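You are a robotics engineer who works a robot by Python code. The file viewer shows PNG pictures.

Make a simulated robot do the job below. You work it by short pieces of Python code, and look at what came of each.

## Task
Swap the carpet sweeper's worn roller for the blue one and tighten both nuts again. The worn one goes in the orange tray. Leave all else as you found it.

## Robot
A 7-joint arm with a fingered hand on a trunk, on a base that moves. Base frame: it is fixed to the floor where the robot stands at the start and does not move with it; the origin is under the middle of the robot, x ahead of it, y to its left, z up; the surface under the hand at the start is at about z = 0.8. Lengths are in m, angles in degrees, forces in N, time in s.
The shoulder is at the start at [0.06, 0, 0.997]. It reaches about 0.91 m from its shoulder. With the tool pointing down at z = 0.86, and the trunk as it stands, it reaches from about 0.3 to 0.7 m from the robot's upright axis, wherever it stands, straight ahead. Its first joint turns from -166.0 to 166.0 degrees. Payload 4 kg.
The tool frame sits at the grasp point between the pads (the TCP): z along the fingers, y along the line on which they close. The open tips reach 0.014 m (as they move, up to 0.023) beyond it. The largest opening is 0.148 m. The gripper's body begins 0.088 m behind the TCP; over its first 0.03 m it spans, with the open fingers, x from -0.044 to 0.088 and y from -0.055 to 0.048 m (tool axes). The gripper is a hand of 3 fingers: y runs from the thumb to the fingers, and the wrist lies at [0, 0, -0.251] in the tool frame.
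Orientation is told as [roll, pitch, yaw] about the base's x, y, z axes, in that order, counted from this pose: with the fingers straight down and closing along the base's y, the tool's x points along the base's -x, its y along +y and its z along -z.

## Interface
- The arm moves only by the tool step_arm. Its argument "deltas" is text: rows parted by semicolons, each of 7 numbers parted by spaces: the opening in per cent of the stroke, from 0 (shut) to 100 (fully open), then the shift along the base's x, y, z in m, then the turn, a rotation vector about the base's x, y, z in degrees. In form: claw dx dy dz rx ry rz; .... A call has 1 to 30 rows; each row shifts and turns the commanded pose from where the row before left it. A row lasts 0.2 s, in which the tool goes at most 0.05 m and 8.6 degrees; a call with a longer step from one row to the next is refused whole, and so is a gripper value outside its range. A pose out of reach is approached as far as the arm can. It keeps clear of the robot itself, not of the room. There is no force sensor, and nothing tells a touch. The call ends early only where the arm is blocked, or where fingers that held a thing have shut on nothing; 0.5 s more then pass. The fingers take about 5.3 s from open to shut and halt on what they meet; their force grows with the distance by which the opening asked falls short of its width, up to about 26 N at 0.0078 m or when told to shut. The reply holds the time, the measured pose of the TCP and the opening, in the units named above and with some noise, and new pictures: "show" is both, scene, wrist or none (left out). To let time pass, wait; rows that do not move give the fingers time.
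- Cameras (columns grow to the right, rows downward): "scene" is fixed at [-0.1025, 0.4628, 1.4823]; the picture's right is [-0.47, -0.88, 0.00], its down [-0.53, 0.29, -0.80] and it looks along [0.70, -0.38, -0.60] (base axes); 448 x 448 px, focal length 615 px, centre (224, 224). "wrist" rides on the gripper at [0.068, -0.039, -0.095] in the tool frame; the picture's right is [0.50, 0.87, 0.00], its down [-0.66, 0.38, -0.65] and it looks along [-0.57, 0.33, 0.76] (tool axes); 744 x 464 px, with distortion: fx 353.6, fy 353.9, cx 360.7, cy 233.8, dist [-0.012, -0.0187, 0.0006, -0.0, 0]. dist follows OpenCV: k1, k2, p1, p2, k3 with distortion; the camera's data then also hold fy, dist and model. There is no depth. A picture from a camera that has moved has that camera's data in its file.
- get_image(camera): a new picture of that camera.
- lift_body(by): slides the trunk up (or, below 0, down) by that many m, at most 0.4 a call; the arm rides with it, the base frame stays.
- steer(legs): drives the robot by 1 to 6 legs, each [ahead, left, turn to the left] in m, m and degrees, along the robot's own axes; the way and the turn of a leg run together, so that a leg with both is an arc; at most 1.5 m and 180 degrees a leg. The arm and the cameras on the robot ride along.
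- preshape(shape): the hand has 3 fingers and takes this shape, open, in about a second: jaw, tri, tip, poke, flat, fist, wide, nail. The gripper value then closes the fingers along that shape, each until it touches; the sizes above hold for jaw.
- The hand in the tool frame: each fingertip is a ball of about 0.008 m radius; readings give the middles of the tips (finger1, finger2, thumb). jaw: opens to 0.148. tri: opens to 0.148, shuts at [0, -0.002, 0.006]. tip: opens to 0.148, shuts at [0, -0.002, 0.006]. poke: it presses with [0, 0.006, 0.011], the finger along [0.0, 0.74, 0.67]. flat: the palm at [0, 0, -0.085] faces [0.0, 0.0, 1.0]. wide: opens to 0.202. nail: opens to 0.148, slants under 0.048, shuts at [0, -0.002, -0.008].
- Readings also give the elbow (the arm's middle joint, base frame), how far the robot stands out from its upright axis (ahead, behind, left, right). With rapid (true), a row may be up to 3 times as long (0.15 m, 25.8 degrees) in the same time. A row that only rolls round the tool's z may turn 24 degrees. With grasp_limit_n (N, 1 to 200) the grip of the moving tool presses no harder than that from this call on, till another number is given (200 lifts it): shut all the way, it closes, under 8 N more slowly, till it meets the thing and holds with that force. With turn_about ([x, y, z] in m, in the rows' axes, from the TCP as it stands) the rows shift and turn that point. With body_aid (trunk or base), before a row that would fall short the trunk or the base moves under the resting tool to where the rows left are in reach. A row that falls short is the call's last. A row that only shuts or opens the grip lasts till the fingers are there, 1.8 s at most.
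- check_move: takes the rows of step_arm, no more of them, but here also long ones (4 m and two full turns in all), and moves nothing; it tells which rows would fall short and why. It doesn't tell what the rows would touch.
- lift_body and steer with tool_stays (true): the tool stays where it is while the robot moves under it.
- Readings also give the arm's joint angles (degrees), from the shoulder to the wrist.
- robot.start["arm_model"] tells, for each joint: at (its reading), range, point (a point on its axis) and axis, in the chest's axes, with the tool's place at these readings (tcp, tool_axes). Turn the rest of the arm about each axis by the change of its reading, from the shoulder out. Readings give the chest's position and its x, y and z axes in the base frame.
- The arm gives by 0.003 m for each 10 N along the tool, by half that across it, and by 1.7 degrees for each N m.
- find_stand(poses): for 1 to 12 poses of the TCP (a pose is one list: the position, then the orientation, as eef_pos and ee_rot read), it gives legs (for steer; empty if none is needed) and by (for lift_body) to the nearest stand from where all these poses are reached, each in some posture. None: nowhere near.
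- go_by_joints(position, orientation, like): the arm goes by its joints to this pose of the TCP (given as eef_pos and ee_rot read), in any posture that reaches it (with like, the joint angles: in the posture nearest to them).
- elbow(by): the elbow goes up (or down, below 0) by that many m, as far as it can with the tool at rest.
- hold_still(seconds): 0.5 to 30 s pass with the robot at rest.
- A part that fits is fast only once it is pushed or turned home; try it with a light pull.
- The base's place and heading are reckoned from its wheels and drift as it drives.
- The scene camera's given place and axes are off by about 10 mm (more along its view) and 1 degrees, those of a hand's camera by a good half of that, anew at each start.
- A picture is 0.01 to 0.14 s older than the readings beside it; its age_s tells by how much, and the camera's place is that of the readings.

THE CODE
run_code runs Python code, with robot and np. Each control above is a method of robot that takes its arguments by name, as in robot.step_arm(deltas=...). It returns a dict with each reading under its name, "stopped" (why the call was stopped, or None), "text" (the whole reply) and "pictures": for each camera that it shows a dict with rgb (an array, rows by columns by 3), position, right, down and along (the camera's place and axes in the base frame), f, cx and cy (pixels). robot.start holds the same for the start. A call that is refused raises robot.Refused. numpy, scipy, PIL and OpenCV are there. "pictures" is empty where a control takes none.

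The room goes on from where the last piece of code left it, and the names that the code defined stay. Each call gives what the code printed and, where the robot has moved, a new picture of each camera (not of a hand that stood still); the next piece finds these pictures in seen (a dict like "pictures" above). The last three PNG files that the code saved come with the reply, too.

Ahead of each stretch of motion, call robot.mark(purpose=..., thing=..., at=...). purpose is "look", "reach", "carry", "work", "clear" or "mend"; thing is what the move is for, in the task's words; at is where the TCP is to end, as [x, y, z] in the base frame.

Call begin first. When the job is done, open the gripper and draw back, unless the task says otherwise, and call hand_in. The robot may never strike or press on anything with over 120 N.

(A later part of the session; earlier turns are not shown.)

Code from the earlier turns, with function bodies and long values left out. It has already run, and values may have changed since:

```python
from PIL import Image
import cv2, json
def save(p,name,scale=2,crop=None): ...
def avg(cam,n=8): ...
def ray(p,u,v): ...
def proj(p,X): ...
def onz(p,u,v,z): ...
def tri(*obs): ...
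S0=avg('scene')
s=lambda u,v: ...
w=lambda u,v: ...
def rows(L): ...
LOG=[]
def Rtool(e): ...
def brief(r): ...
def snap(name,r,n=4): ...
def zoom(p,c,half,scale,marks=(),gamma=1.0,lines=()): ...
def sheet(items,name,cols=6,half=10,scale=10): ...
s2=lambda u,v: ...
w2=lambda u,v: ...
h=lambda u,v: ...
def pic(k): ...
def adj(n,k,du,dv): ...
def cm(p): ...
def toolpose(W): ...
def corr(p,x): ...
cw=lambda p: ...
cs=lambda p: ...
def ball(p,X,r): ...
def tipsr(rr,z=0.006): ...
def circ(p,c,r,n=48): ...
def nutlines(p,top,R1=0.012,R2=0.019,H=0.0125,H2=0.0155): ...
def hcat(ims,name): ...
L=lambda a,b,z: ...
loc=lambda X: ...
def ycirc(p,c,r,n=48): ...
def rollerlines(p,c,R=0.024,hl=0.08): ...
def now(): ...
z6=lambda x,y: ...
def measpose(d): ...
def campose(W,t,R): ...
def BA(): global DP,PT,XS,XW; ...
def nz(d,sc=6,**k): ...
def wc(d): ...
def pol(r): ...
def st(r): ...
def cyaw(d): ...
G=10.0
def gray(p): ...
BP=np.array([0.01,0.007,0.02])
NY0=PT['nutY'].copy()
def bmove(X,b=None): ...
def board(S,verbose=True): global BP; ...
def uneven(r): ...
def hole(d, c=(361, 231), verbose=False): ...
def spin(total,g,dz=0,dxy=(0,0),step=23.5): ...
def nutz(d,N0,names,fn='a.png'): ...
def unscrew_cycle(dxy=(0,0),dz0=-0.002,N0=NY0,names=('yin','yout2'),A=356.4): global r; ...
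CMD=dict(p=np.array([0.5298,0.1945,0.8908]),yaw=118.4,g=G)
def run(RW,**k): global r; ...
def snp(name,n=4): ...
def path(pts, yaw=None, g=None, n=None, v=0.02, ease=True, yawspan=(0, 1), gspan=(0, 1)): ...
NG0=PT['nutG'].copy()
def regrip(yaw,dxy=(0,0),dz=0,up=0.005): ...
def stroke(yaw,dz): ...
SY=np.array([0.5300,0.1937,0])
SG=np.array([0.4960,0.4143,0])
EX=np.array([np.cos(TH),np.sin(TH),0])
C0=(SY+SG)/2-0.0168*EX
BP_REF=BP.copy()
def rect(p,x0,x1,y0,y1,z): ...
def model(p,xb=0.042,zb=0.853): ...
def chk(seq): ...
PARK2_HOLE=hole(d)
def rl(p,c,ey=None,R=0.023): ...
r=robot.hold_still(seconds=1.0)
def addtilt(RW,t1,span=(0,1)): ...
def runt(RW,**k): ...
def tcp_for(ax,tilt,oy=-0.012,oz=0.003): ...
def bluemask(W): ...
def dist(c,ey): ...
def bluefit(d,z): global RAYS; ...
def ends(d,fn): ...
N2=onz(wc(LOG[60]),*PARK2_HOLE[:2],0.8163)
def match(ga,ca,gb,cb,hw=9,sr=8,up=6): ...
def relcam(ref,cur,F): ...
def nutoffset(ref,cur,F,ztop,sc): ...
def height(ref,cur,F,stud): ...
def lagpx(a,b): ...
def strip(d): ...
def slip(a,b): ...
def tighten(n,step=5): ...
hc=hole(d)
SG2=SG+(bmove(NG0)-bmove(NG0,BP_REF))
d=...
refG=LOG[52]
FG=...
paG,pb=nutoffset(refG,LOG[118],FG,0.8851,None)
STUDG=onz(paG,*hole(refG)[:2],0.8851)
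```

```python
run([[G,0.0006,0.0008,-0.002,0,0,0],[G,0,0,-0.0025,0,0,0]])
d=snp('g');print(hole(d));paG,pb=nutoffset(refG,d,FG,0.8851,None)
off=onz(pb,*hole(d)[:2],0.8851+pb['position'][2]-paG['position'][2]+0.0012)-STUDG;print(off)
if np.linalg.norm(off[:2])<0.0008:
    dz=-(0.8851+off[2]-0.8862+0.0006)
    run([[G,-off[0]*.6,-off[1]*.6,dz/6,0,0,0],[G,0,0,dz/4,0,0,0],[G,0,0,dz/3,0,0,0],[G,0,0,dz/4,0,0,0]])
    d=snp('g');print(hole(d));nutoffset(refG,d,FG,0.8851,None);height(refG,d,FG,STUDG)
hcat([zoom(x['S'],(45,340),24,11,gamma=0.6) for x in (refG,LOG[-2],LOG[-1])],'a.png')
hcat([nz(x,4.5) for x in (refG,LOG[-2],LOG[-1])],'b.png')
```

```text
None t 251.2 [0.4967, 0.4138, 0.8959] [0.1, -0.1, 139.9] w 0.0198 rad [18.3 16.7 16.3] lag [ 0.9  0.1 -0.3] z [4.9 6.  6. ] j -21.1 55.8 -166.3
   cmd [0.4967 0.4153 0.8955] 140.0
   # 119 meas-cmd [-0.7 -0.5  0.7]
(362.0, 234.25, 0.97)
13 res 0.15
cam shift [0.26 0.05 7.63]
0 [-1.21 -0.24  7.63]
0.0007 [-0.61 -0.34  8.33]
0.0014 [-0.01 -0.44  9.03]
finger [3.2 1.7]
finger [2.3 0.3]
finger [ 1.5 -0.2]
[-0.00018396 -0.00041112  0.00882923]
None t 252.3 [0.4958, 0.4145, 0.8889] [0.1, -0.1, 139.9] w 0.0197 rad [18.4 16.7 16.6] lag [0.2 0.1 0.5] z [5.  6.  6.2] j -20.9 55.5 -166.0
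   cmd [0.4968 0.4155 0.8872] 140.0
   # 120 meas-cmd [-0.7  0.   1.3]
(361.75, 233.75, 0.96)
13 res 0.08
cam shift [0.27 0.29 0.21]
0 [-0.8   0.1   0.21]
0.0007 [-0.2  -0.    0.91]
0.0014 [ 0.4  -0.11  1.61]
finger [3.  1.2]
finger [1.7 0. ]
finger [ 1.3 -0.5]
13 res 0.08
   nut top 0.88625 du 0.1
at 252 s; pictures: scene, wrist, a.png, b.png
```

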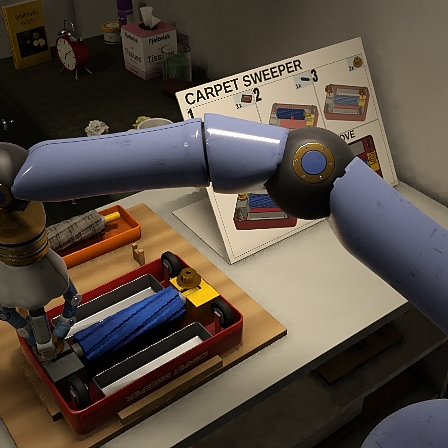

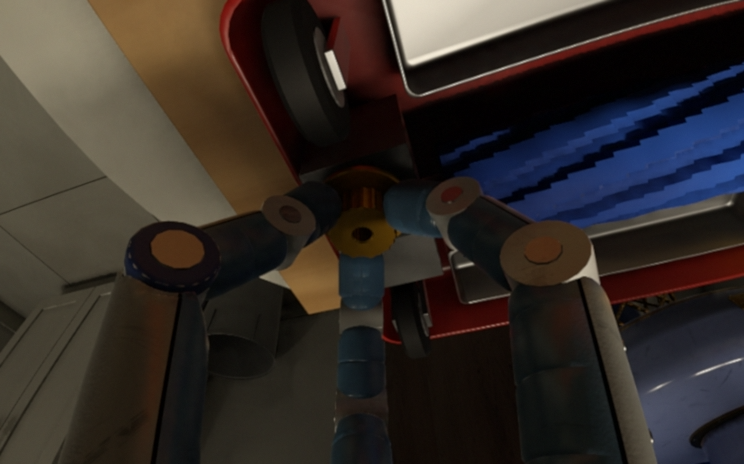

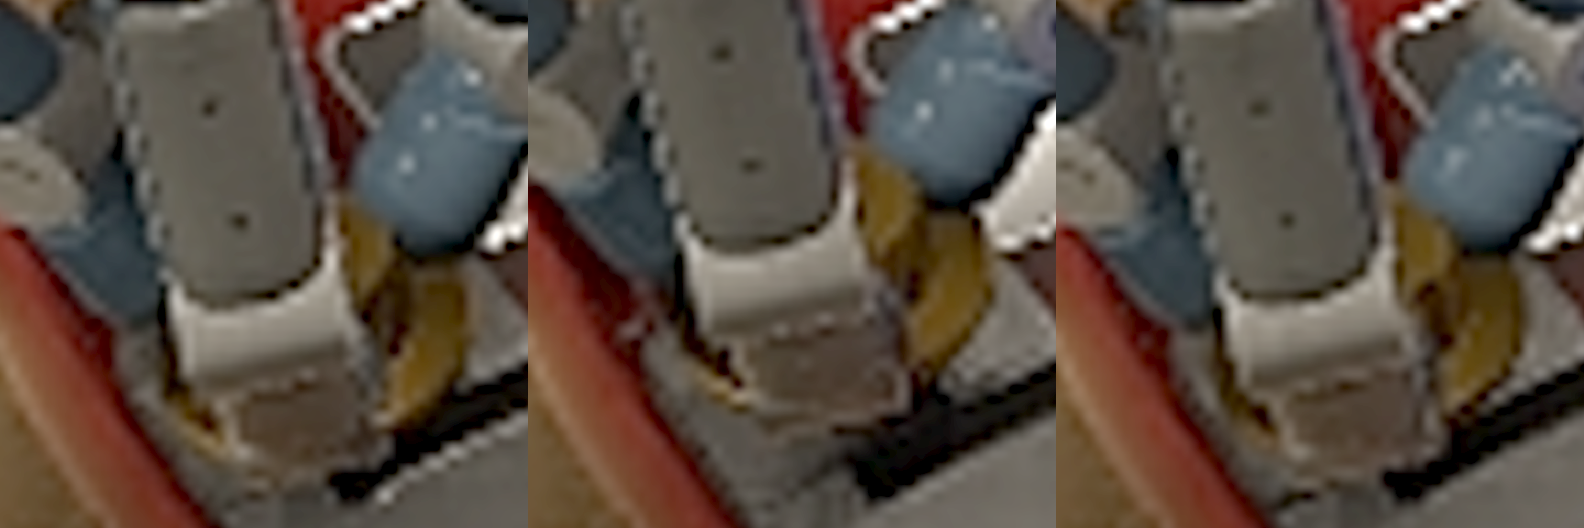

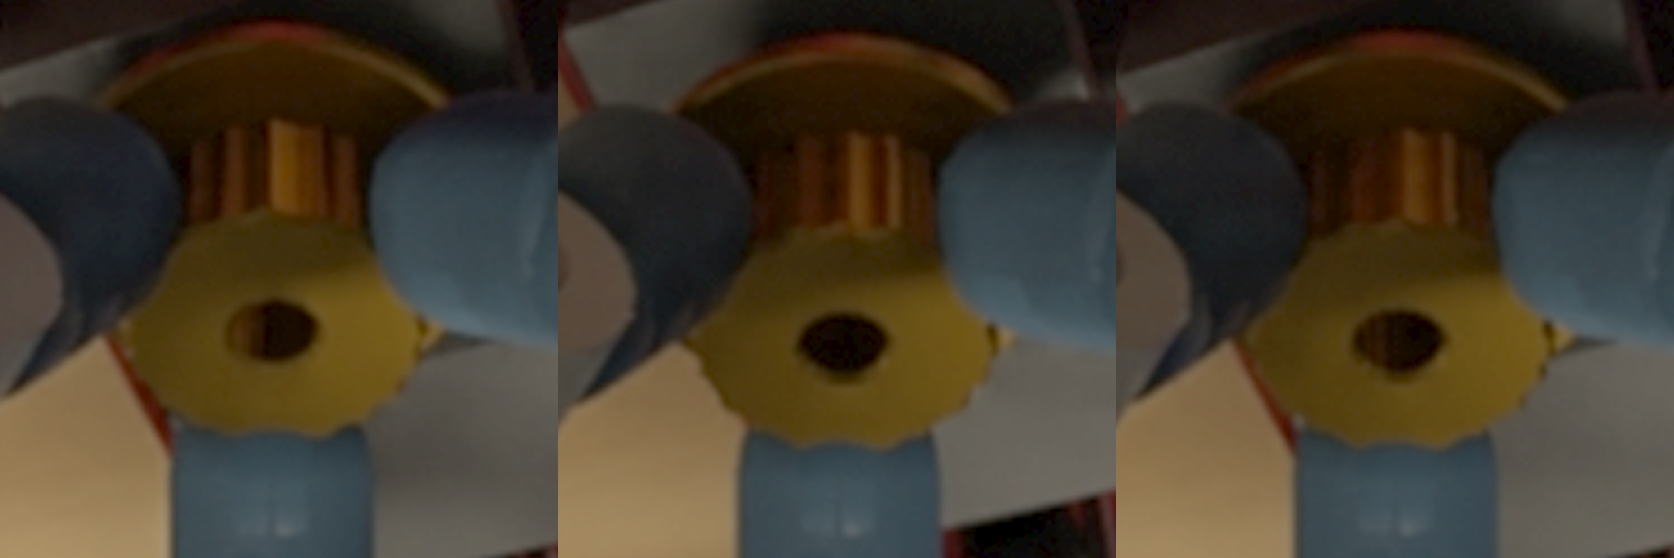

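```python
robot.mark(purpose='work',thing='nut on the grey block',at=[SG2[0],SG2[1],0.8845])
run(spin(-60,G,-0.0006,dxy=(-0.0001,-0.0004),step=12)+spin(-292,G,-0.0007));d=snp('g');print(hole(d));board(d['S'])
z1=height(refG,d,FG,STUDG)
for k in (49,51): print(k,end=' ');height(refG,LOG[k],FG,STUDG)
ds=[d]
if z1<0.8857 and not uneven(r):
    for k in range(2):
        ds.append(regrip(140,dz=0.0014 if k==0 else 0,up=0.005));height(refG,ds[-1],FG,STUDG)
        if uneven(r) or r['stopped']: break
        ds.append(stroke(-212,-0.001));height(refG,ds[-1],FG,STUDG)
        if uneven(r) or r['stopped']: break
hcat([nz(d,2.8) for d in ds],'a.png');board(LOG[-1]['S'])
```

```text
None t 256.4 [0.4958, 0.4152, 0.8864] [-0.2, 0.1, 147.4] w 0.021 rad [17.8 17.7 16.6] lag [0.1 0.3 0.5] z [4.6 5.  6.2] j -47.4 -8.3 162.9
   cmd [0.4967 0.4151 0.8859] -212.0
   # 121 meas-cmd [-0.9  0.3  1. ]
(360.0, 235.25, 0.96)
board 13 [0.012  0.0072] 1.23 res 0.16 0.58 nutY [0.5286 0.1928 0.8822]
10 res 0.3
   nut top 0.88485 du -0.7
49 11 res 0.34
   nut top 0.88295 du 0.0
51 10 res 0.24
   nut top 0.8837 du -1.0
None t 262.3 [0.4956, 0.4152, 0.8865] [0.4, 0.1, 140.0] w 0.023 rad [20.1 19.9 17.3] lag [-0.3  1.3  0.5] z [6.4 6.6 5.2] j -21.3 54.8 -166.3
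   cmd [0.4967 0.4151 0.8873] 140.0
   # 122 meas-cmd [-1.4  0.3 -0.5]
   hole (360.25, 234.5, 0.96)
13 res 0.14
   nut top 0.8853 du 0.4
None t 266.0 [0.4954, 0.4142, 0.885] [0.1, 0.2, 147.6] w 0.024 rad [20.1 19.9 17.3] lag [-0.3  1.3  0.5] z [6.4 6.6 5.2] j -47.6 -8.6 162.5
   cmd [0.4967 0.4151 0.8863] -212.0
   # 123 meas-cmd [-1.6 -0.1 -0.7]
   hole (359.25, 235.0, 0.96)
10 res 0.28
   nut top 0.884 du -0.9
None t 271.5 [0.4951, 0.414, 0.8849] [0.2, -0.3, 139.8] w 0.0211 rad [20.1 19.3 18.7] lag [-0.3 -0.1  0. ] z [6.4 6.3 5.8] j -20.6 56.0 -165.8
   cmd [0.4967 0.4151 0.8863] 140.0
   # 124 meas-cmd [-1.2 -0.1 -1. ]
   hole (358.5, 234.25, 0.95)
13 res 0.12
   nut top 0.8845 du 0.2
None t 275.2 [0.4962, 0.4145, 0.883] [0.2, -0.2, 147.6] w 0.0214 rad [20.  20.3 18.7] lag [-2.7 -2.3  0. ] z [6.7 6.6 5.8] j -47.5 -8.7 162.3
   cmd [0.4967 0.4151 0.8852] -212.0
   # 125 meas-cmd [-1.  -0.4 -1.2]
   hole (359.25, 235.0, 0.97)
10 res 0.3
   nut top 0.88295 du -1.0
board 13 [0.0119 0.0071] 1.21 res 0.22 0.68 nutY [0.5285 0.1927 0.8822]
at 275 s; pictures: scene, wrist, a.png
```

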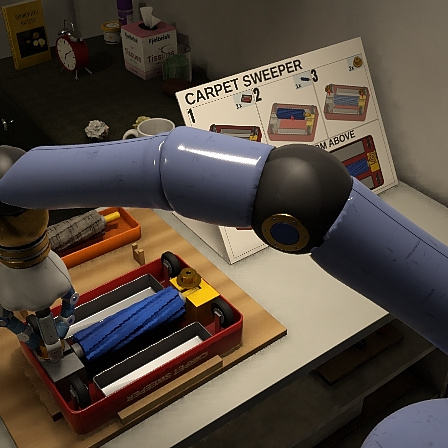

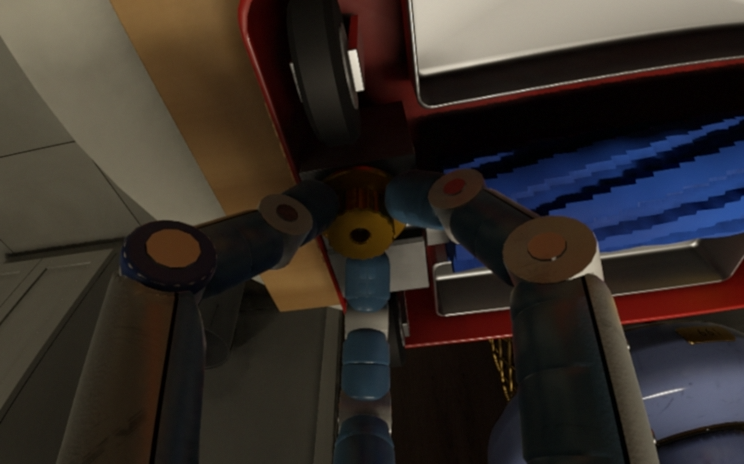

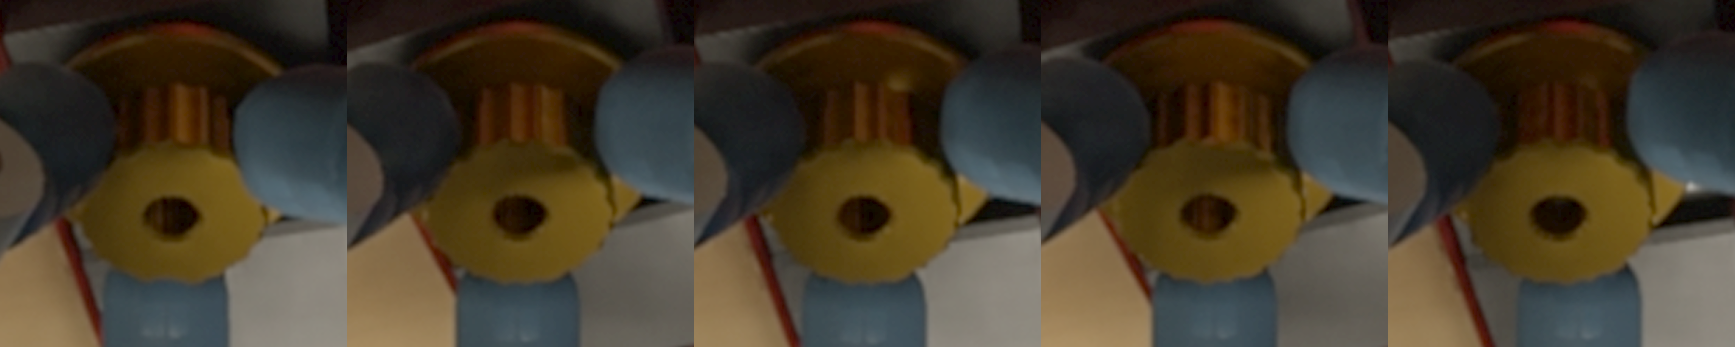

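```python
ds=[regrip(142,(0,0.0003),dz=0.0008,up=0.005)];height(refG,ds[-1],FG,STUDG)
if not(uneven(r) or r['stopped']):
    ds.append(stroke(-206,-0.001))
    if not uneven(r):
        run([[G,0,0,0,0,0,-8]]);ds.append(snp('g'));print(hole(ds[-1]),slip(ds[-2],ds[-1]));height(refG,ds[-1],FG,STUDG)
hcat([nz(d,4.5) for d in ds],'a.png');board(LOG[-1]['S'])
```

```text
None t 281.0 [0.4951, 0.4146, 0.8846] [0.3, -0.1, 141.9] w 0.0232 rad [18.6 18.9 18.5] lag [-0.6  0.7  0.6] z [5.2 6.2 4.8] j -20.6 56.6 -167.5
   cmd [0.4967 0.4154 0.886 ] 142.0
   # 126 meas-cmd [-1.7 -0.7 -1.3]
   hole (359.75, 233.5, 0.96)
13 res 0.19
   nut top 0.88335 du 0.0
None t 284.7 [0.4955, 0.4129, 0.883] [0.3, -0.1, 153.9] w 0.0238 rad [18.6 18.9 18.5] lag [-0.6  0.7  0.6] z [5.2 6.2 4.8] j -46.4 -6.1 157.3
   cmd [0.4967 0.4154 0.885 ] -206.0
   # 127 meas-cmd [-0.9 -1.4 -1.6]
   hole (359.25, 234.75, 0.87)
None t 285.3 [0.4953, 0.4129, 0.883] [0.0, 0.0, 145.9] w 0.0238 rad [18.6 18.9 18.5] lag [-0.6  0.7  0.6] z [5.2 6.2 4.8] j -47.2 -7.7 164.7
   cmd [0.4967 0.4154 0.885 ] -214.0
   # 128 meas-cmd [-1.4 -0.6 -1.2]
(358.75, 234.5, 0.89) (np.float64(0.6), np.float64(0.73))
11 res 0.32
   nut top 0.8822 du -0.9
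board 13 [0.012  0.0072] 1.23 res 0.23 0.69 nutY [0.5286 0.1928 0.8822]
at 285 s; pictures: scene, wrist, a.png
```

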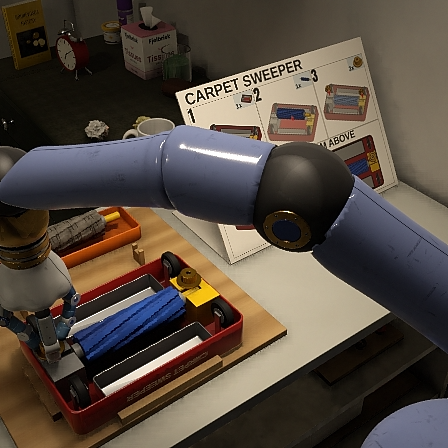

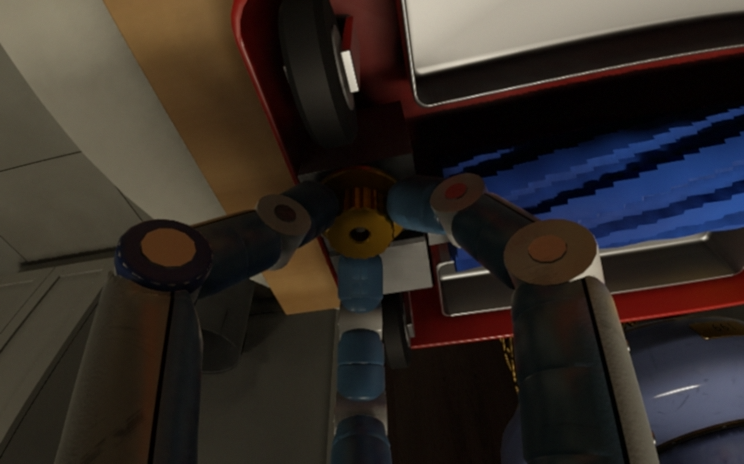

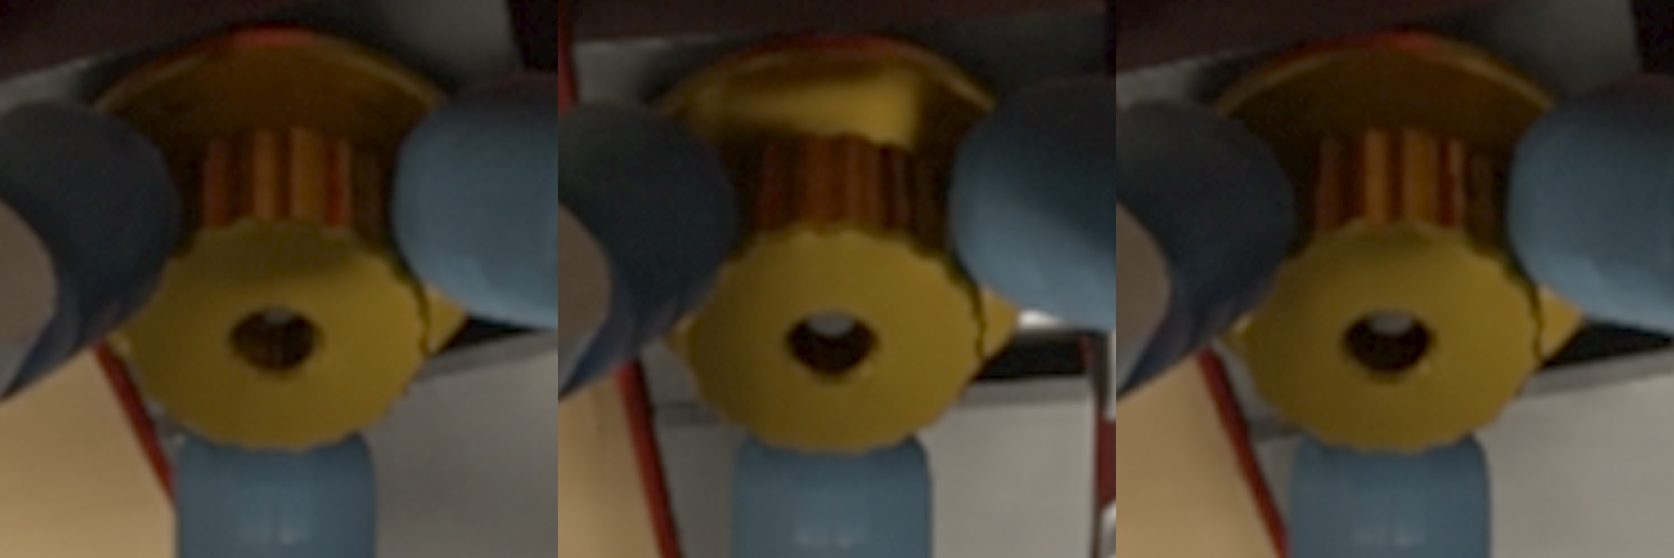

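```python
d0=regrip(-50,(0,0),dz=0.001,up=0.005)
run([[G,0,0,-0.002,0,0,0],[G,0,0,-0.002,0,0,0],[G,0,0,-0.0015,0,0,0]],grasp_limit_n=9);ds=[snp('g')];print(hole(ds[-1]),cyaw(ds[-1])[1])
for i in range(10):
    n0=len(ds);tighten(1,8)
    if len(ds)==n0 or slip(ds[-2],ds[-1])[0]<-4.5: break
hcat([nz(d,3.5) for d in ds[-4:]],'a.png');board(LOG[-1]['S'])
```

```text
None t 289.8 [0.4952, 0.4129, 0.8834] [0.1, -0.2, -50.3] w 0.0219 rad [18.1 17.8 16.7] lag [-0.5 -0.   0.1] z [4.8 5.  6.3] j -33.5 21.7 12.4
   cmd [0.4967 0.4154 0.886 ] -50.0
   # 129 meas-cmd [-0.6 -1.9 -2.5]
   hole (362.0, 235.0, 0.84)
None t 290.7 [0.4951, 0.4129, 0.8829] [0.1, -0.2, -50.3] w 0.0212 rad [17.4 17.8 16.7] lag [ 0.2 -0.   0.1] z [5.4 5.  6.3] j -33.6 21.7 12.4
   cmd [0.4967 0.4154 0.8805] -50.0
   # 130 meas-cmd [-0.7 -1.9  2.5]
(362.25, 236.25, 0.75) [  0.12  -0.17 -50.36]
None t 291.2 [0.4952, 0.4128, 0.8828] [0.2, 0.1, -58.2] w 0.0212 rad [19.3 16.8 16.7] lag [ 0.2 -0.7  0.1] z [4.6 4.9 6.3] j -33.1 22.5 20.4
   cmd [0.4967 0.4154 0.8805] -58.0
   # 131 meas-cmd [-1.1 -2.2  2.7]
    (362.25, 235.25, 0.73) slip -0.8 0.93 [ 2.700e-01  5.000e-02 -5.821e+01]
None t 291.9 [0.4952, 0.4128, 0.8825] [0.3, 0.0, -65.9] w 0.0218 rad [18.3 16.8 16.7] lag [-0.7 -0.7  0.1] z [4.5 4.9 6.3] j -33.8 20.8 27.7
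   cmd [0.4967 0.4154 0.8805] -66.0
   # 132 meas-cmd [-1.4 -1.1  1.8]
    (361.75, 235.75, 0.65) slip -3.4 0.89 [ 3.100e-01 -6.000e-02 -6.592e+01]
None t 292.4 [0.496, 0.4141, 0.8831] [0.3, -0.1, -74.1] w 0.0229 rad [17.9 16.4 17.1] lag [-1.9 -0.8  0. ] z [4.7 3.5 5. ] j -34.7 19.1 35.1
   cmd [0.4967 0.4154 0.8805] -74.0
   # 133 meas-cmd [-1.  -0.8  2.9]
    (362.25, 235.75, 0.64) slip -4.2 0.87 [ 2.900e-01  1.000e-02 -7.401e+01]
None t 292.9 [0.496, 0.4143, 0.8831] [0.2, -0.3, -81.8] w 0.0228 rad [17.9 17.2 17.1] lag [-1.9 -1.4  0. ] z [4.7 3.9 5. ] j -35.5 17.4 42.4
   cmd [0.4967 0.4154 0.8805] -82.0
   # 134 meas-cmd [-0.3 -1.5  2.7]
    (361.75, 236.25, 0.62) slip -4.2 0.86 [  0.32  -0.24 -81.91]
None t 293.4 [0.496, 0.4142, 0.883] [0.4, 0.0, -89.7] w 0.0226 rad [17.9 17.2 17.1] lag [-1.9 -1.4  0. ] z [4.7 3.9 5. ] j -36.1 15.9 49.5
   cmd [0.4967 0.4154 0.8805] -90.0
   # 135 meas-cmd [-0.7 -1.2  2.5]
    (362.0, 236.25, 0.67) slip -1.9 0.88 [  0.27   0.1  -89.69]
None t 294.0 [0.4963, 0.415, 0.8831] [0.2, -0.1, -97.4] w 0.0214 rad [17.  18.  17.1] lag [-2.8 -1.   0. ] z [5.  4.9 5. ] j -37.1 14.2 56.8
   cmd [0.4967 0.4154 0.8805] -98.0
   # 136 meas-cmd [-1.5 -0.3  2.9]
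    (361.5, 236.75, 0.69) slip -2.3 0.87 [  0.25  -0.15 -97.57]
None t 294.6 [0.4963, 0.415, 0.8829] [0.0, 0.2, -105.8] w 0.0224 rad [16.6 17.  17.1] lag [-1. -2.  0.] z [5.  4.9 5. ] j -37.6 12.7 64.2
   cmd [0.4967 0.4154 0.8805] -106.0
   # 137 meas-cmd [-0.3 -0.9  2.4]
    (362.0, 236.75, 0.63) slip -3.6 0.97 [   0.15    0.26 -105.71]
None t 295.1 [0.4964, 0.4152, 0.8828] [0.1, 0.1, -113.3] w 0.0225 rad [16.6 17.4 17. ] lag [-2.5 -2.5 -0.1] z [4.1 3.8 5.5] j -38.4 11.1 71.2
   cmd [0.4967 0.4154 0.8805] -114.0
   # 138 meas-cmd [-0.5 -0.6  2.8]
    (361.5, 236.75, 0.81) slip -5.3 0.71 [ 9.0000e-02  2.2000e-01 -1.1329e+02]
board 14 [0.012  0.0073] 1.25 res 0.18 0.57 nutY [0.5286 0.1929 0.8822]
at 295 s; pictures: scene, wrist, a.png
```

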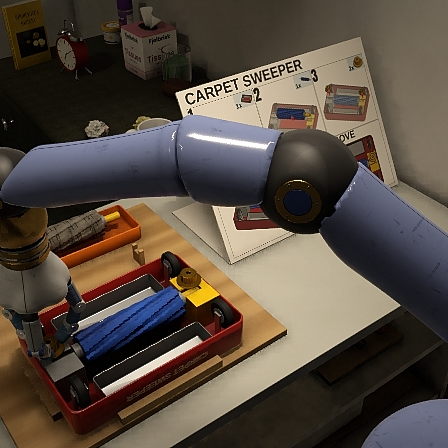

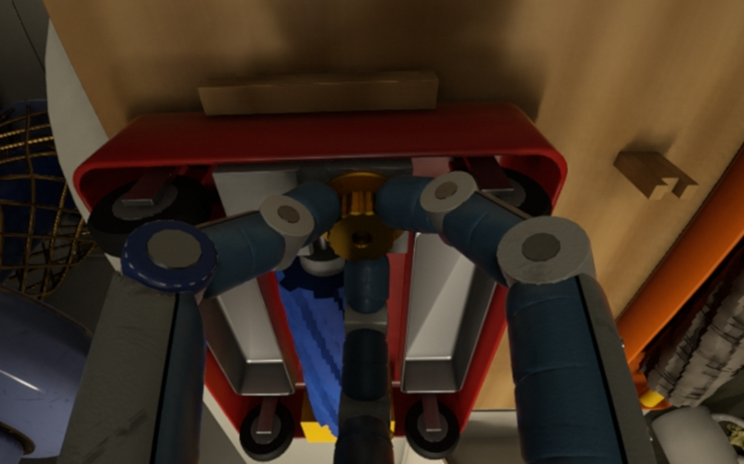

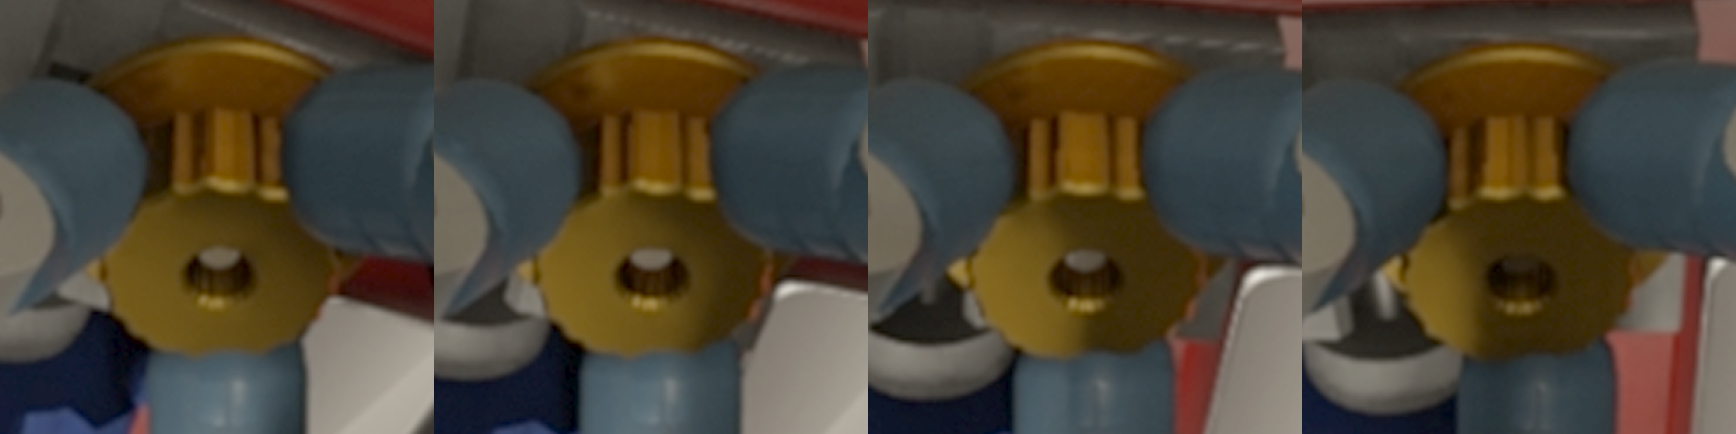

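```python
run([[G,0,0,-0.0015,0,0,0]],grasp_limit_n=24);ds=[snp('g')];print(hole(ds[-1]),cyaw(ds[-1])[1])
tighten(3)
hcat([nz(d,3.5) for d in ds[-4:]],'a.png');board(LOG[-1]['S'])
```

```text
None t 295.7 [0.4954, 0.4148, 0.8826] [0.0, 0.1, -113.3] w 0.0224 rad [16.2 17.4 17.7] lag [-2.5 -2.5 -0.1] z [4.2 3.8 4.8] j -38.3 11.1 71.2
   cmd [0.4967 0.4154 0.879 ] -114.0
   # 139 meas-cmd [-1.4 -0.2  3.3]
(362.5, 236.75, 0.8) [-8.000e-02  9.000e-02 -1.134e+02]
None t 296.3 [0.4953, 0.4144, 0.8825] [-0.3, 0.3, -118.1] w 0.0222 rad [16.3 16.1 17.7] lag [-3.8 -3.4 -0.1] z [4.2 4.1 4.8] j -38.7 10.2 75.5
   cmd [0.4967 0.4154 0.879 ] -119.0
   # 140 meas-cmd [-1.4  0.1  3.7]
    (362.5, 236.75, 0.61) slip -3.4 0.88 [  -0.24    0.15 -118.13]
None t 297.0 [0.4955, 0.4145, 0.8824] [-0.2, 0.2, -123.0] w 0.023 rad [16.3 16.1 17.7] lag [-3.8 -3.4 -0.1] z [4.2 4.1 4.8] j -39.2 9.2 80.0
   cmd [0.4967 0.4154 0.879 ] -124.0
   # 141 meas-cmd [-0.8 -0.3  3.7]
    (362.75, 236.75, 0.74) slip -5.5 0.87 [  -0.21    0.17 -123.08]
stopped in row 1: the held thing left the tool; the commanded pose is now the measured one t 298.3 [0.4909, 0.4209, 0.8814] [0.1, -0.2, -129.4] w 0.0131 rad [14.7  7.3 15.7] lag [-1.2 11.  -0.4] z [5.9 1.4 6. ] j -40.6 7.7 86.6
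   cmd [0.4967 0.4154 0.879 ] -129.0
time_s: 298.3
eef_pos: [0.4909, 0.4209, 0.8814]
ee_rot: [0.1, -0.2, -129.4]
gripper_width: 0.0131
shape: jaw
fingertips: [[0.0133, 0.0063, 0.0059], [-0.0118, -0.0059, 0.0014], [-0.0004, -0.0157, 0.006]]
joint angles: [-40.6, 50.5, 7.7, 55.2, -6.1, 74.8, 86.6]
elbow: [0.2688, 0.1871, 1.1854]
joints allow a turn about the tool's z of: [100.0, -280.0]
trunk travel left (down, up): [-0.431, 0.159]
robot x, y, heading: [-0.0022, 0.0004, -0.0]
stands out: [0.549, 0.285, 0.529, 0.261]
chest position: [-0.0007, 0.0014, 0.9959]
chest axes: [[1.0, 0.0007, 0.0009], [-0.0007, 1.0, -0.0007], [-0.0009, 0.0007, 1.0]]
stopped in row 1: the held thing left the tool; the commanded pose is now the measured one
   # 142 meas-cmd [-6.1  6.1  2.3]
    (363.75, 225.0, 0.07) slip 13.5 0.44 [  -0.     -0.19 -129.46]
Traceback (most recent call last):
  File "code80", line 4, in <module>
    hcat([nz(d,3.5) for d in ds[-4:]],'a.png');board(LOG[-1]['S'])
                                               ~~~~~^^^^^^^^^^^^^^
  File "code20", line 23, in board
    o=least_squares(lambda b:np.concatenate([proj(q,bmove(X,b))[0]-c for X,c in M]),BP,loss='cauchy',f_scale=0.3)
  File "code20", line 23, in <lambda>
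    o=least_squares(lambda b:np.concatenate([proj(q,bmove(X,b))[0]-c for X,c in M]),BP,loss='cauchy',f_scale=0.3)
                             ~~~~~~~~~~~~~~^^^^^^^^^^^^^^^^^^^^^^^^^^^^^^^^^^^^^^^^
ValueError: need at least one array to concatenate
at 298 s; pictures: scene, wrist, a.png
```

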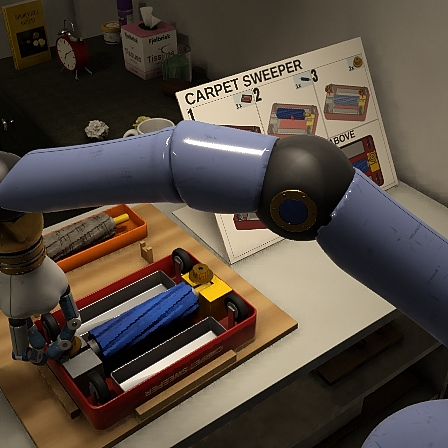

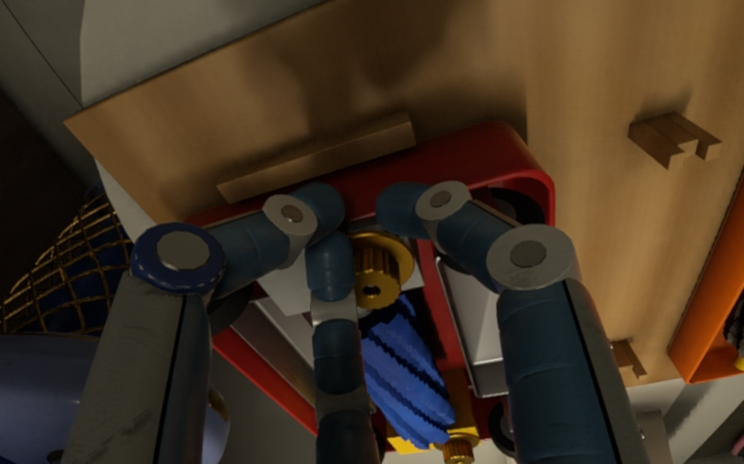

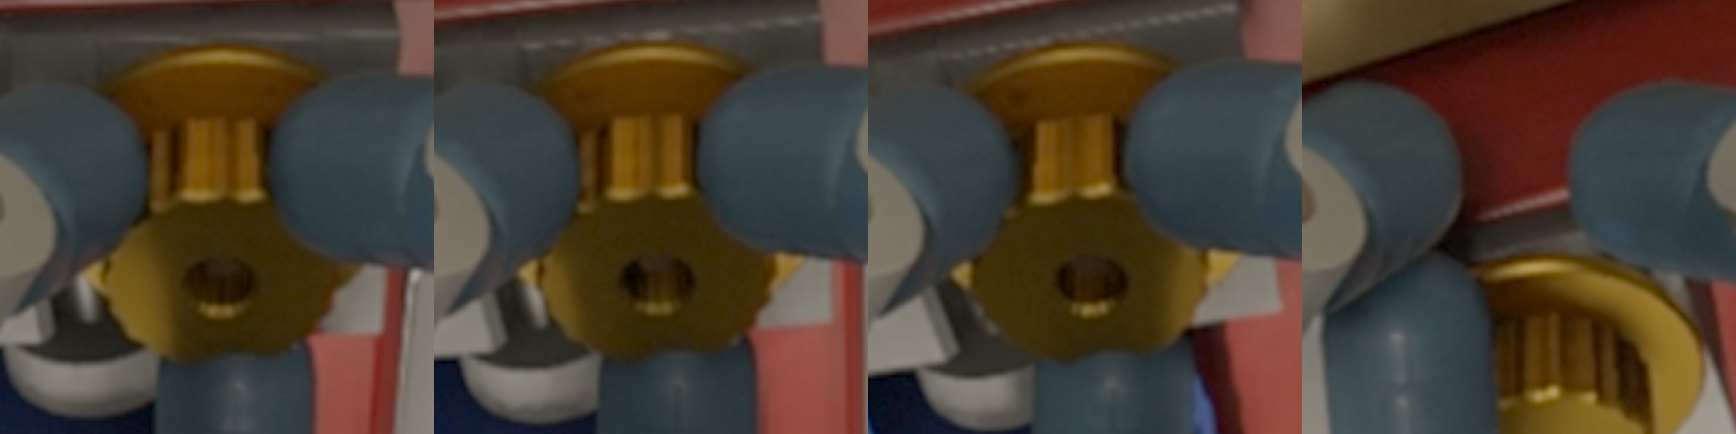

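```python
CMD['p']=measpose(LOG[-1])[0];CMD['yaw']=-129.4
robot.mark(purpose='mend',thing='nut on the grey block',at=(CMD['p']+[0,0,0.025]).tolist())
run([[12,0,0,0.005,0,0,0],[12,0,0,0.007,0,0,0],[16,0,0,0.007,0,0,0],[22,0,0,0.006,0,0,0],[30,0,0,0,0,0,0]],grasp_limit_n=7)
d=snp('doneG',8)
BP=np.array([-0.002,-0.008,-0.0])
q=cs(d['S']);print(onz(q,201.5,268,0.8822)-NY0)
save(d['W'],'a.png',2);save(d['S'],'b.png',4,(0,180,340,448))
```

```text
None t 300.1 [0.4954, 0.4169, 0.9042] [0.2, -0.1, -129.2] w 0.044 rad [29.5 29.7 29.8] lag [-0.3 -0.1  0.2] z [5.9 6.5 5.4] j -40.4 7.7 85.8
   cmd [0.4906 0.4215 0.9062] -129.4
   # 143 meas-cmd [ 4.2 -4.4 -1.9]
[ 1.16763200e-02 -1.40231113e-02 -1.12697116e-05]
at 300 s; pictures: scene, wrist, a.png, b.png
```

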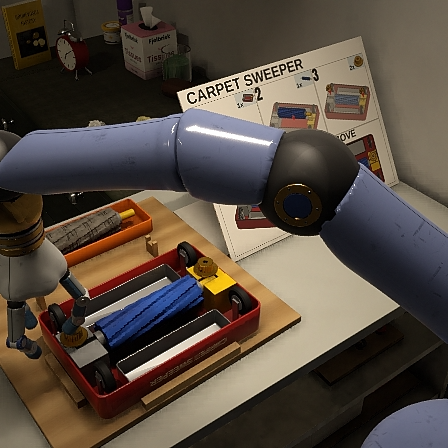

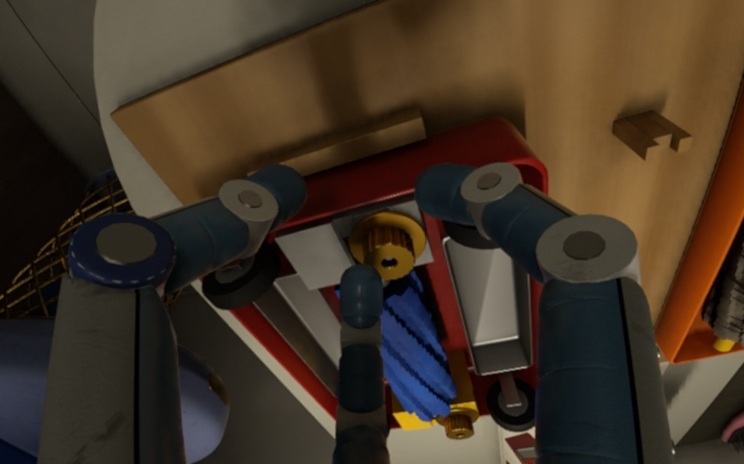

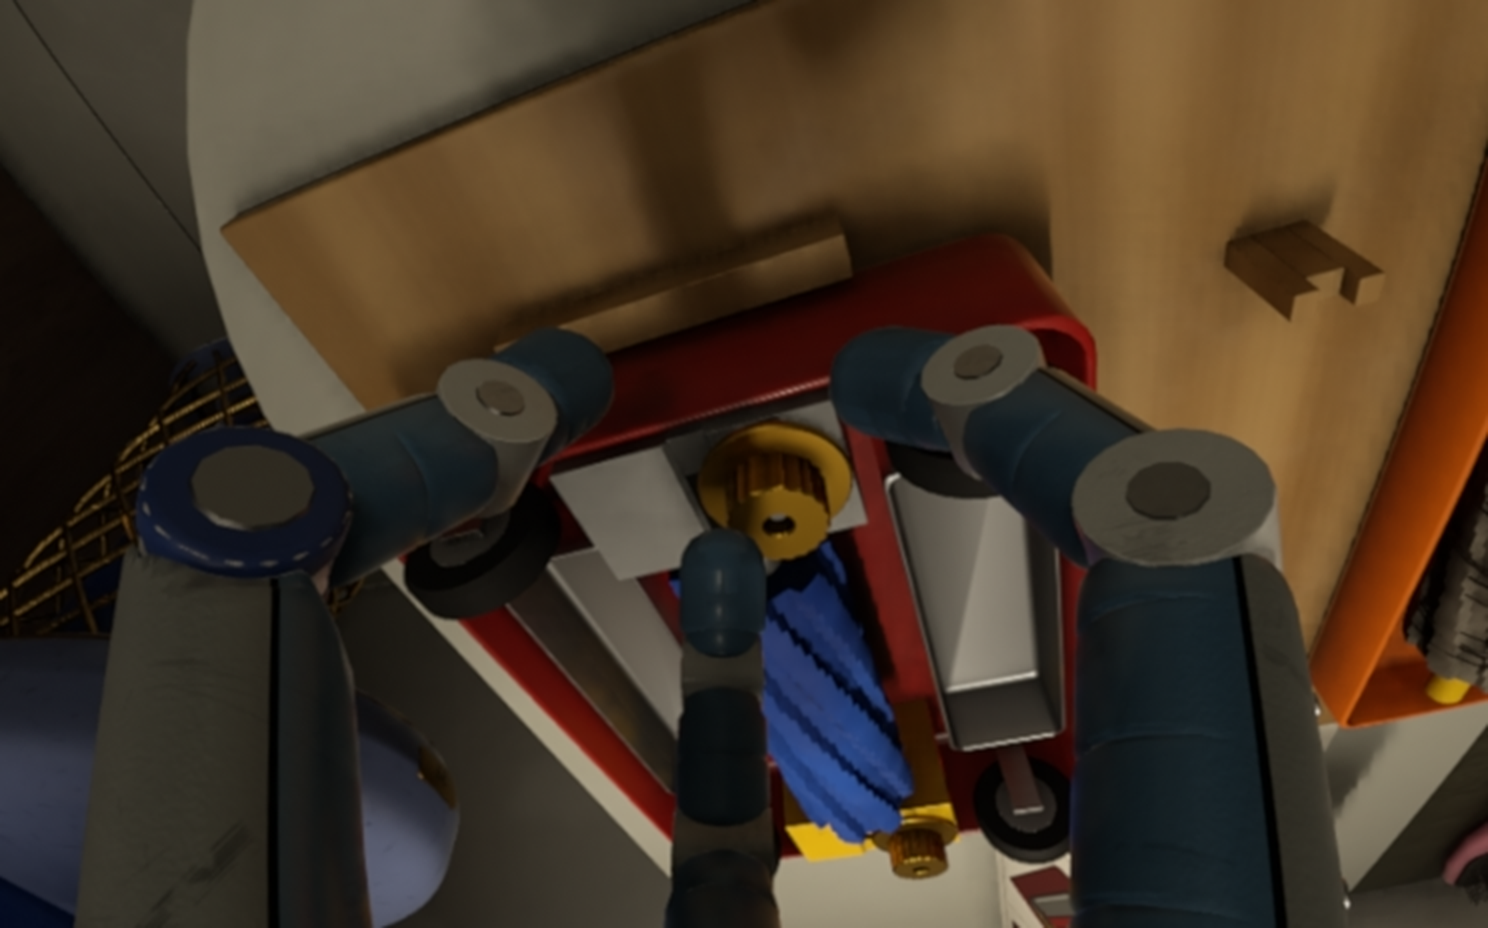

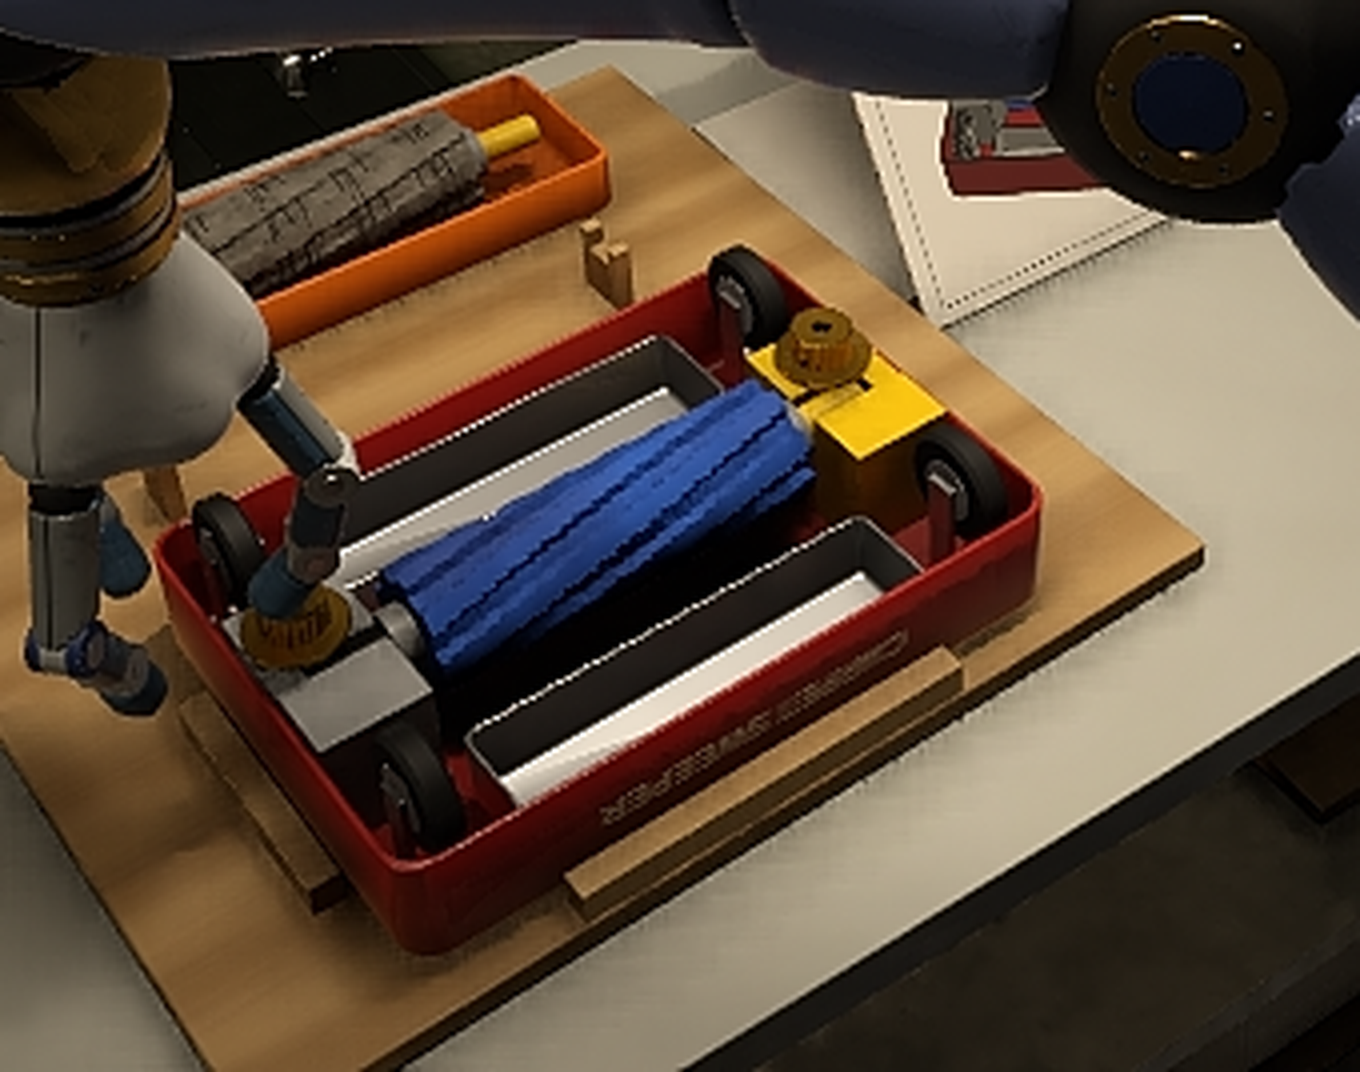

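```python
q=cs(d['S'])
a=onz(q,*s2(821,327),0.8822);b=onz(q,*s2(431,688),0.8651);print(a-NY0,b-PT['gin'])
BP=np.array([*(a-NY0)[:2],-0.02]);board(d['S']);board(d['S'])
Cs=bmove(C0,np.zeros(3))-np.array([*BP_REF[:2],0])+[0.0027,0,0]
for n,X in [('sweeper',Cs),('board',Cs+0.1*EX),('tray',Cs+0.26*EX),('nutG',NG0)]: v=bmove(X)-X;print(n,v.round(4),np.linalg.norm(v).round(4))
print('tray corner',(onz(q,*s2(515,75),0.84)-onz(q,*s2(497,99),0.84)).round(4))
print('card',(onz(q,*s2(940,328),0.80)-onz(q,*s2(925,337),0.80)).round(4))
def unwrap(p,top,R=0.0117):
    dv=p['position']-top;a0=np.degrees(np.arctan2(dv[1],dv[0]))
    A=np.radians(np.linspace(30,150,960));Z=np.linspace(0.003,-0.014,200)
    AA,ZZ=np.meshgrid(A,Z);Rr=np.where(ZZ>0,R-ZZ,R)
    X=np.stack([top[0]+Rr*np.cos(AA),top[1]+Rr*np.sin(AA),top[2]+np.minimum(ZZ,0)],-1).reshape(-1,3)
    uv=proj(p,X).reshape(200,960,2).astype(np.float32)
    return (255*(cv2.remap(p['rgb'],uv[...,0],uv[...,1],cv2.INTER_CUBIC)/255.)**0.55).astype(np.uint8)
ims=[]
for k,c in [(139,(362.5,237)),(141,(362.5,237)),(142,(371.5,290.5)),(143,(389,262))]:
    p=wc(LOG[k]);top=onz(p,*c,0.8822);print(k,top.round(4));ims.append(unwrap(p,top))
Image.fromarray(np.vstack(ims)).save('a.png')
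sheet([(str(k),LOG[k]['W'],c) for k,c in [(141,(362.5,237)),(142,(371.5,290.5)),(143,(389,262))]],'b.png',cols=3,half=55,scale=5)
```

```text
[ 2.31613981e-02 -2.53162190e-02 -1.12697116e-05] [ 1.69891839e-02 -2.91160175e-02 -9.78375696e-06]
board 7 [ 0.022  -0.0254] 2.07 res 0.15 0.44 nutY [0.5386 0.1603 0.8822]
board 13 [ 0.0219 -0.0258] 2.06 res 0.18 1.22 nutY [0.5385 0.1598 0.8822]
sweeper [ 0.018 -0.027  0.   ] 0.0325
board [ 0.0174 -0.0234  0.    ] 0.0292
tray [ 0.0164 -0.0178  0.    ] 0.0242
nutG [ 0.014 -0.027  0.   ] 0.0304
tray corner [ 0.0142 -0.0143  0.    ]
card [ 0.0021 -0.0085  0.    ]
139 [0.4962 0.4158 0.8822]
141 [0.4969 0.4152 0.8822]
142 [0.4907 0.3945 0.8822]
143 [0.5025 0.3812 0.8822]
at 300 s; pictures: a.png, b.png
```

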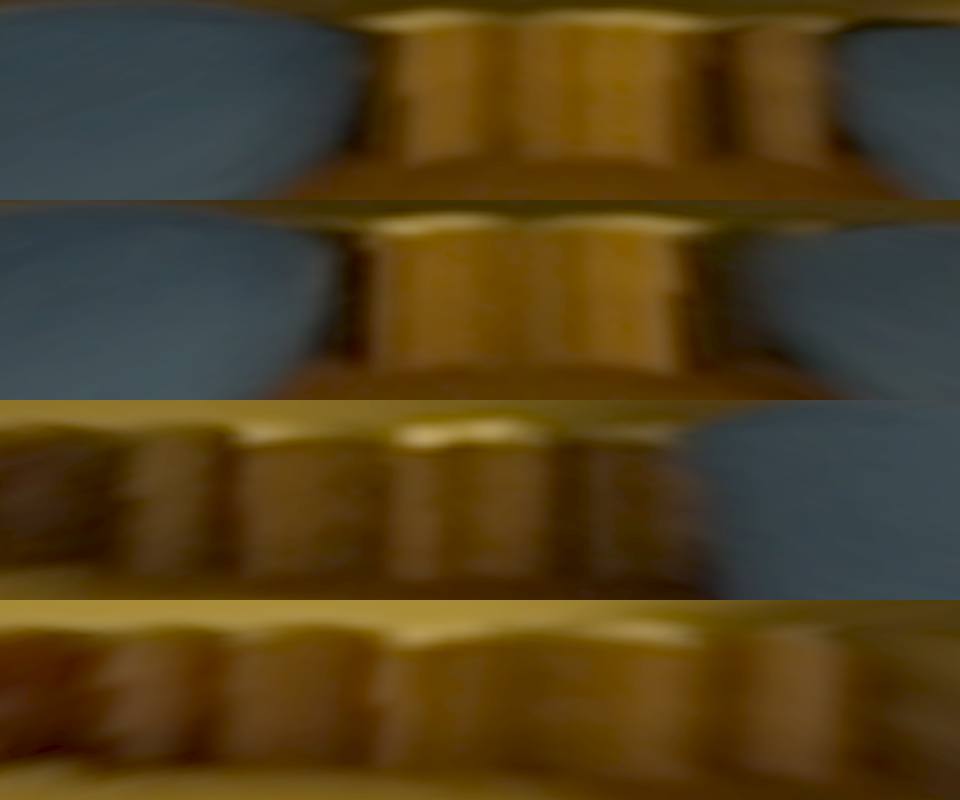

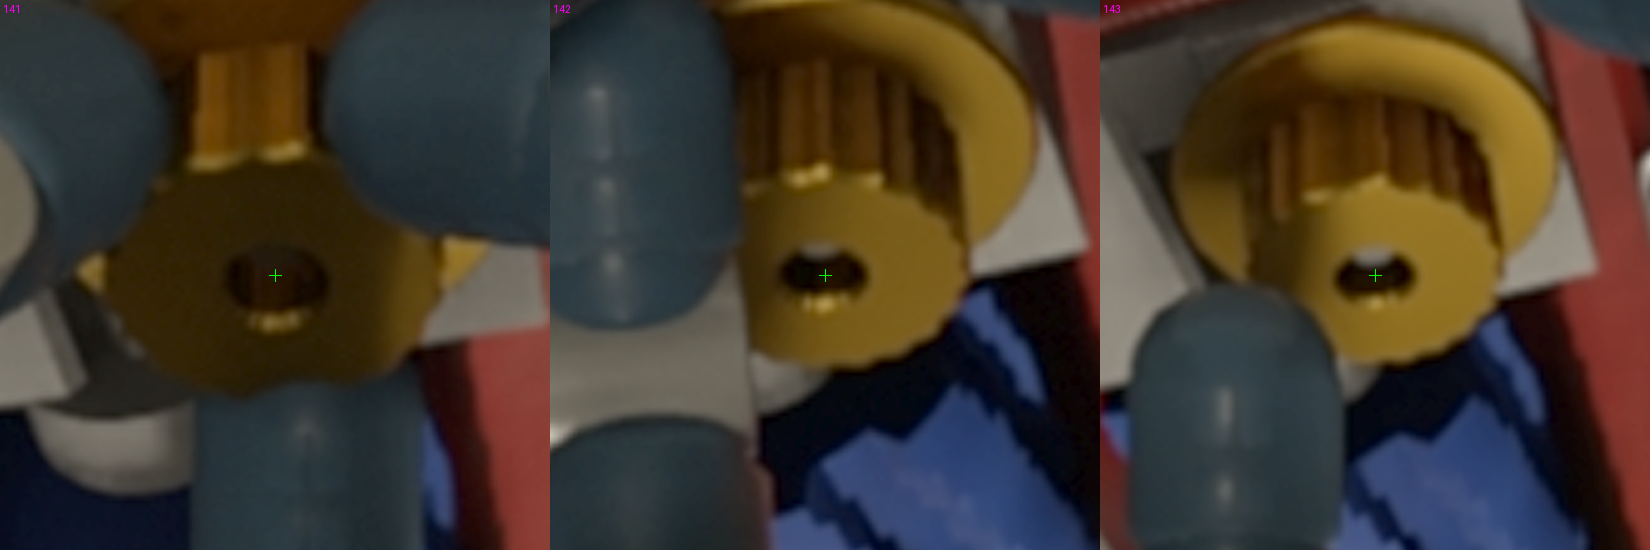

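```python
CMD['p']=measpose(LOG[-1])[0]
END=np.array([0.39,0.12,1.0])
robot.mark(purpose='clear',thing='carpet sweeper',at=END.tolist())
run(path([CMD['p']+[0,0,0.085],[0.46,0.33,1.0],END],g=100,n=18,gspan=(0.17,1)))
d=snp('final',8);board(d['S'])
save(d['S'],'a.png',4,(0,160,340,448))
q=cs(d['S'])
hcat([zoom(S0,proj(q,NG0-[0.01,0,0.01])[0],28,7.5,gamma=0.7),zoom(q,proj(q,bmove(NG0)-[0.01,0,0.01])[0],28,7.5,gamma=0.7),zoom(S0,proj(q,NY0-[0.01,0,0.01])[0],28,7.5,gamma=0.7),zoom(q,proj(q,bmove(NY0)-[0.01,0,0.01])[0],28,7.5,gamma=0.7)],'b.png')
```

```text
None t 304.2 [0.3897, 0.1195, 1.0001] [0.2, 0.0, -129.2] w 0.1401 rad [82.  82.1 78.7] lag [-0.9 -0.2 -0.4] z [5.8 5.9 5.7] j -19.2 0.7 59.2
   cmd [0.39 0.12 1.  ] -129.4
   # 144 meas-cmd [ 0.1 -0.1  0.9]
board 18 [ 0.022  -0.0257] 2.14 res 0.2 1.21 nutY [0.5386 0.1599 0.8822]
at 304 s; pictures: scene, wrist, a.png, b.png
```

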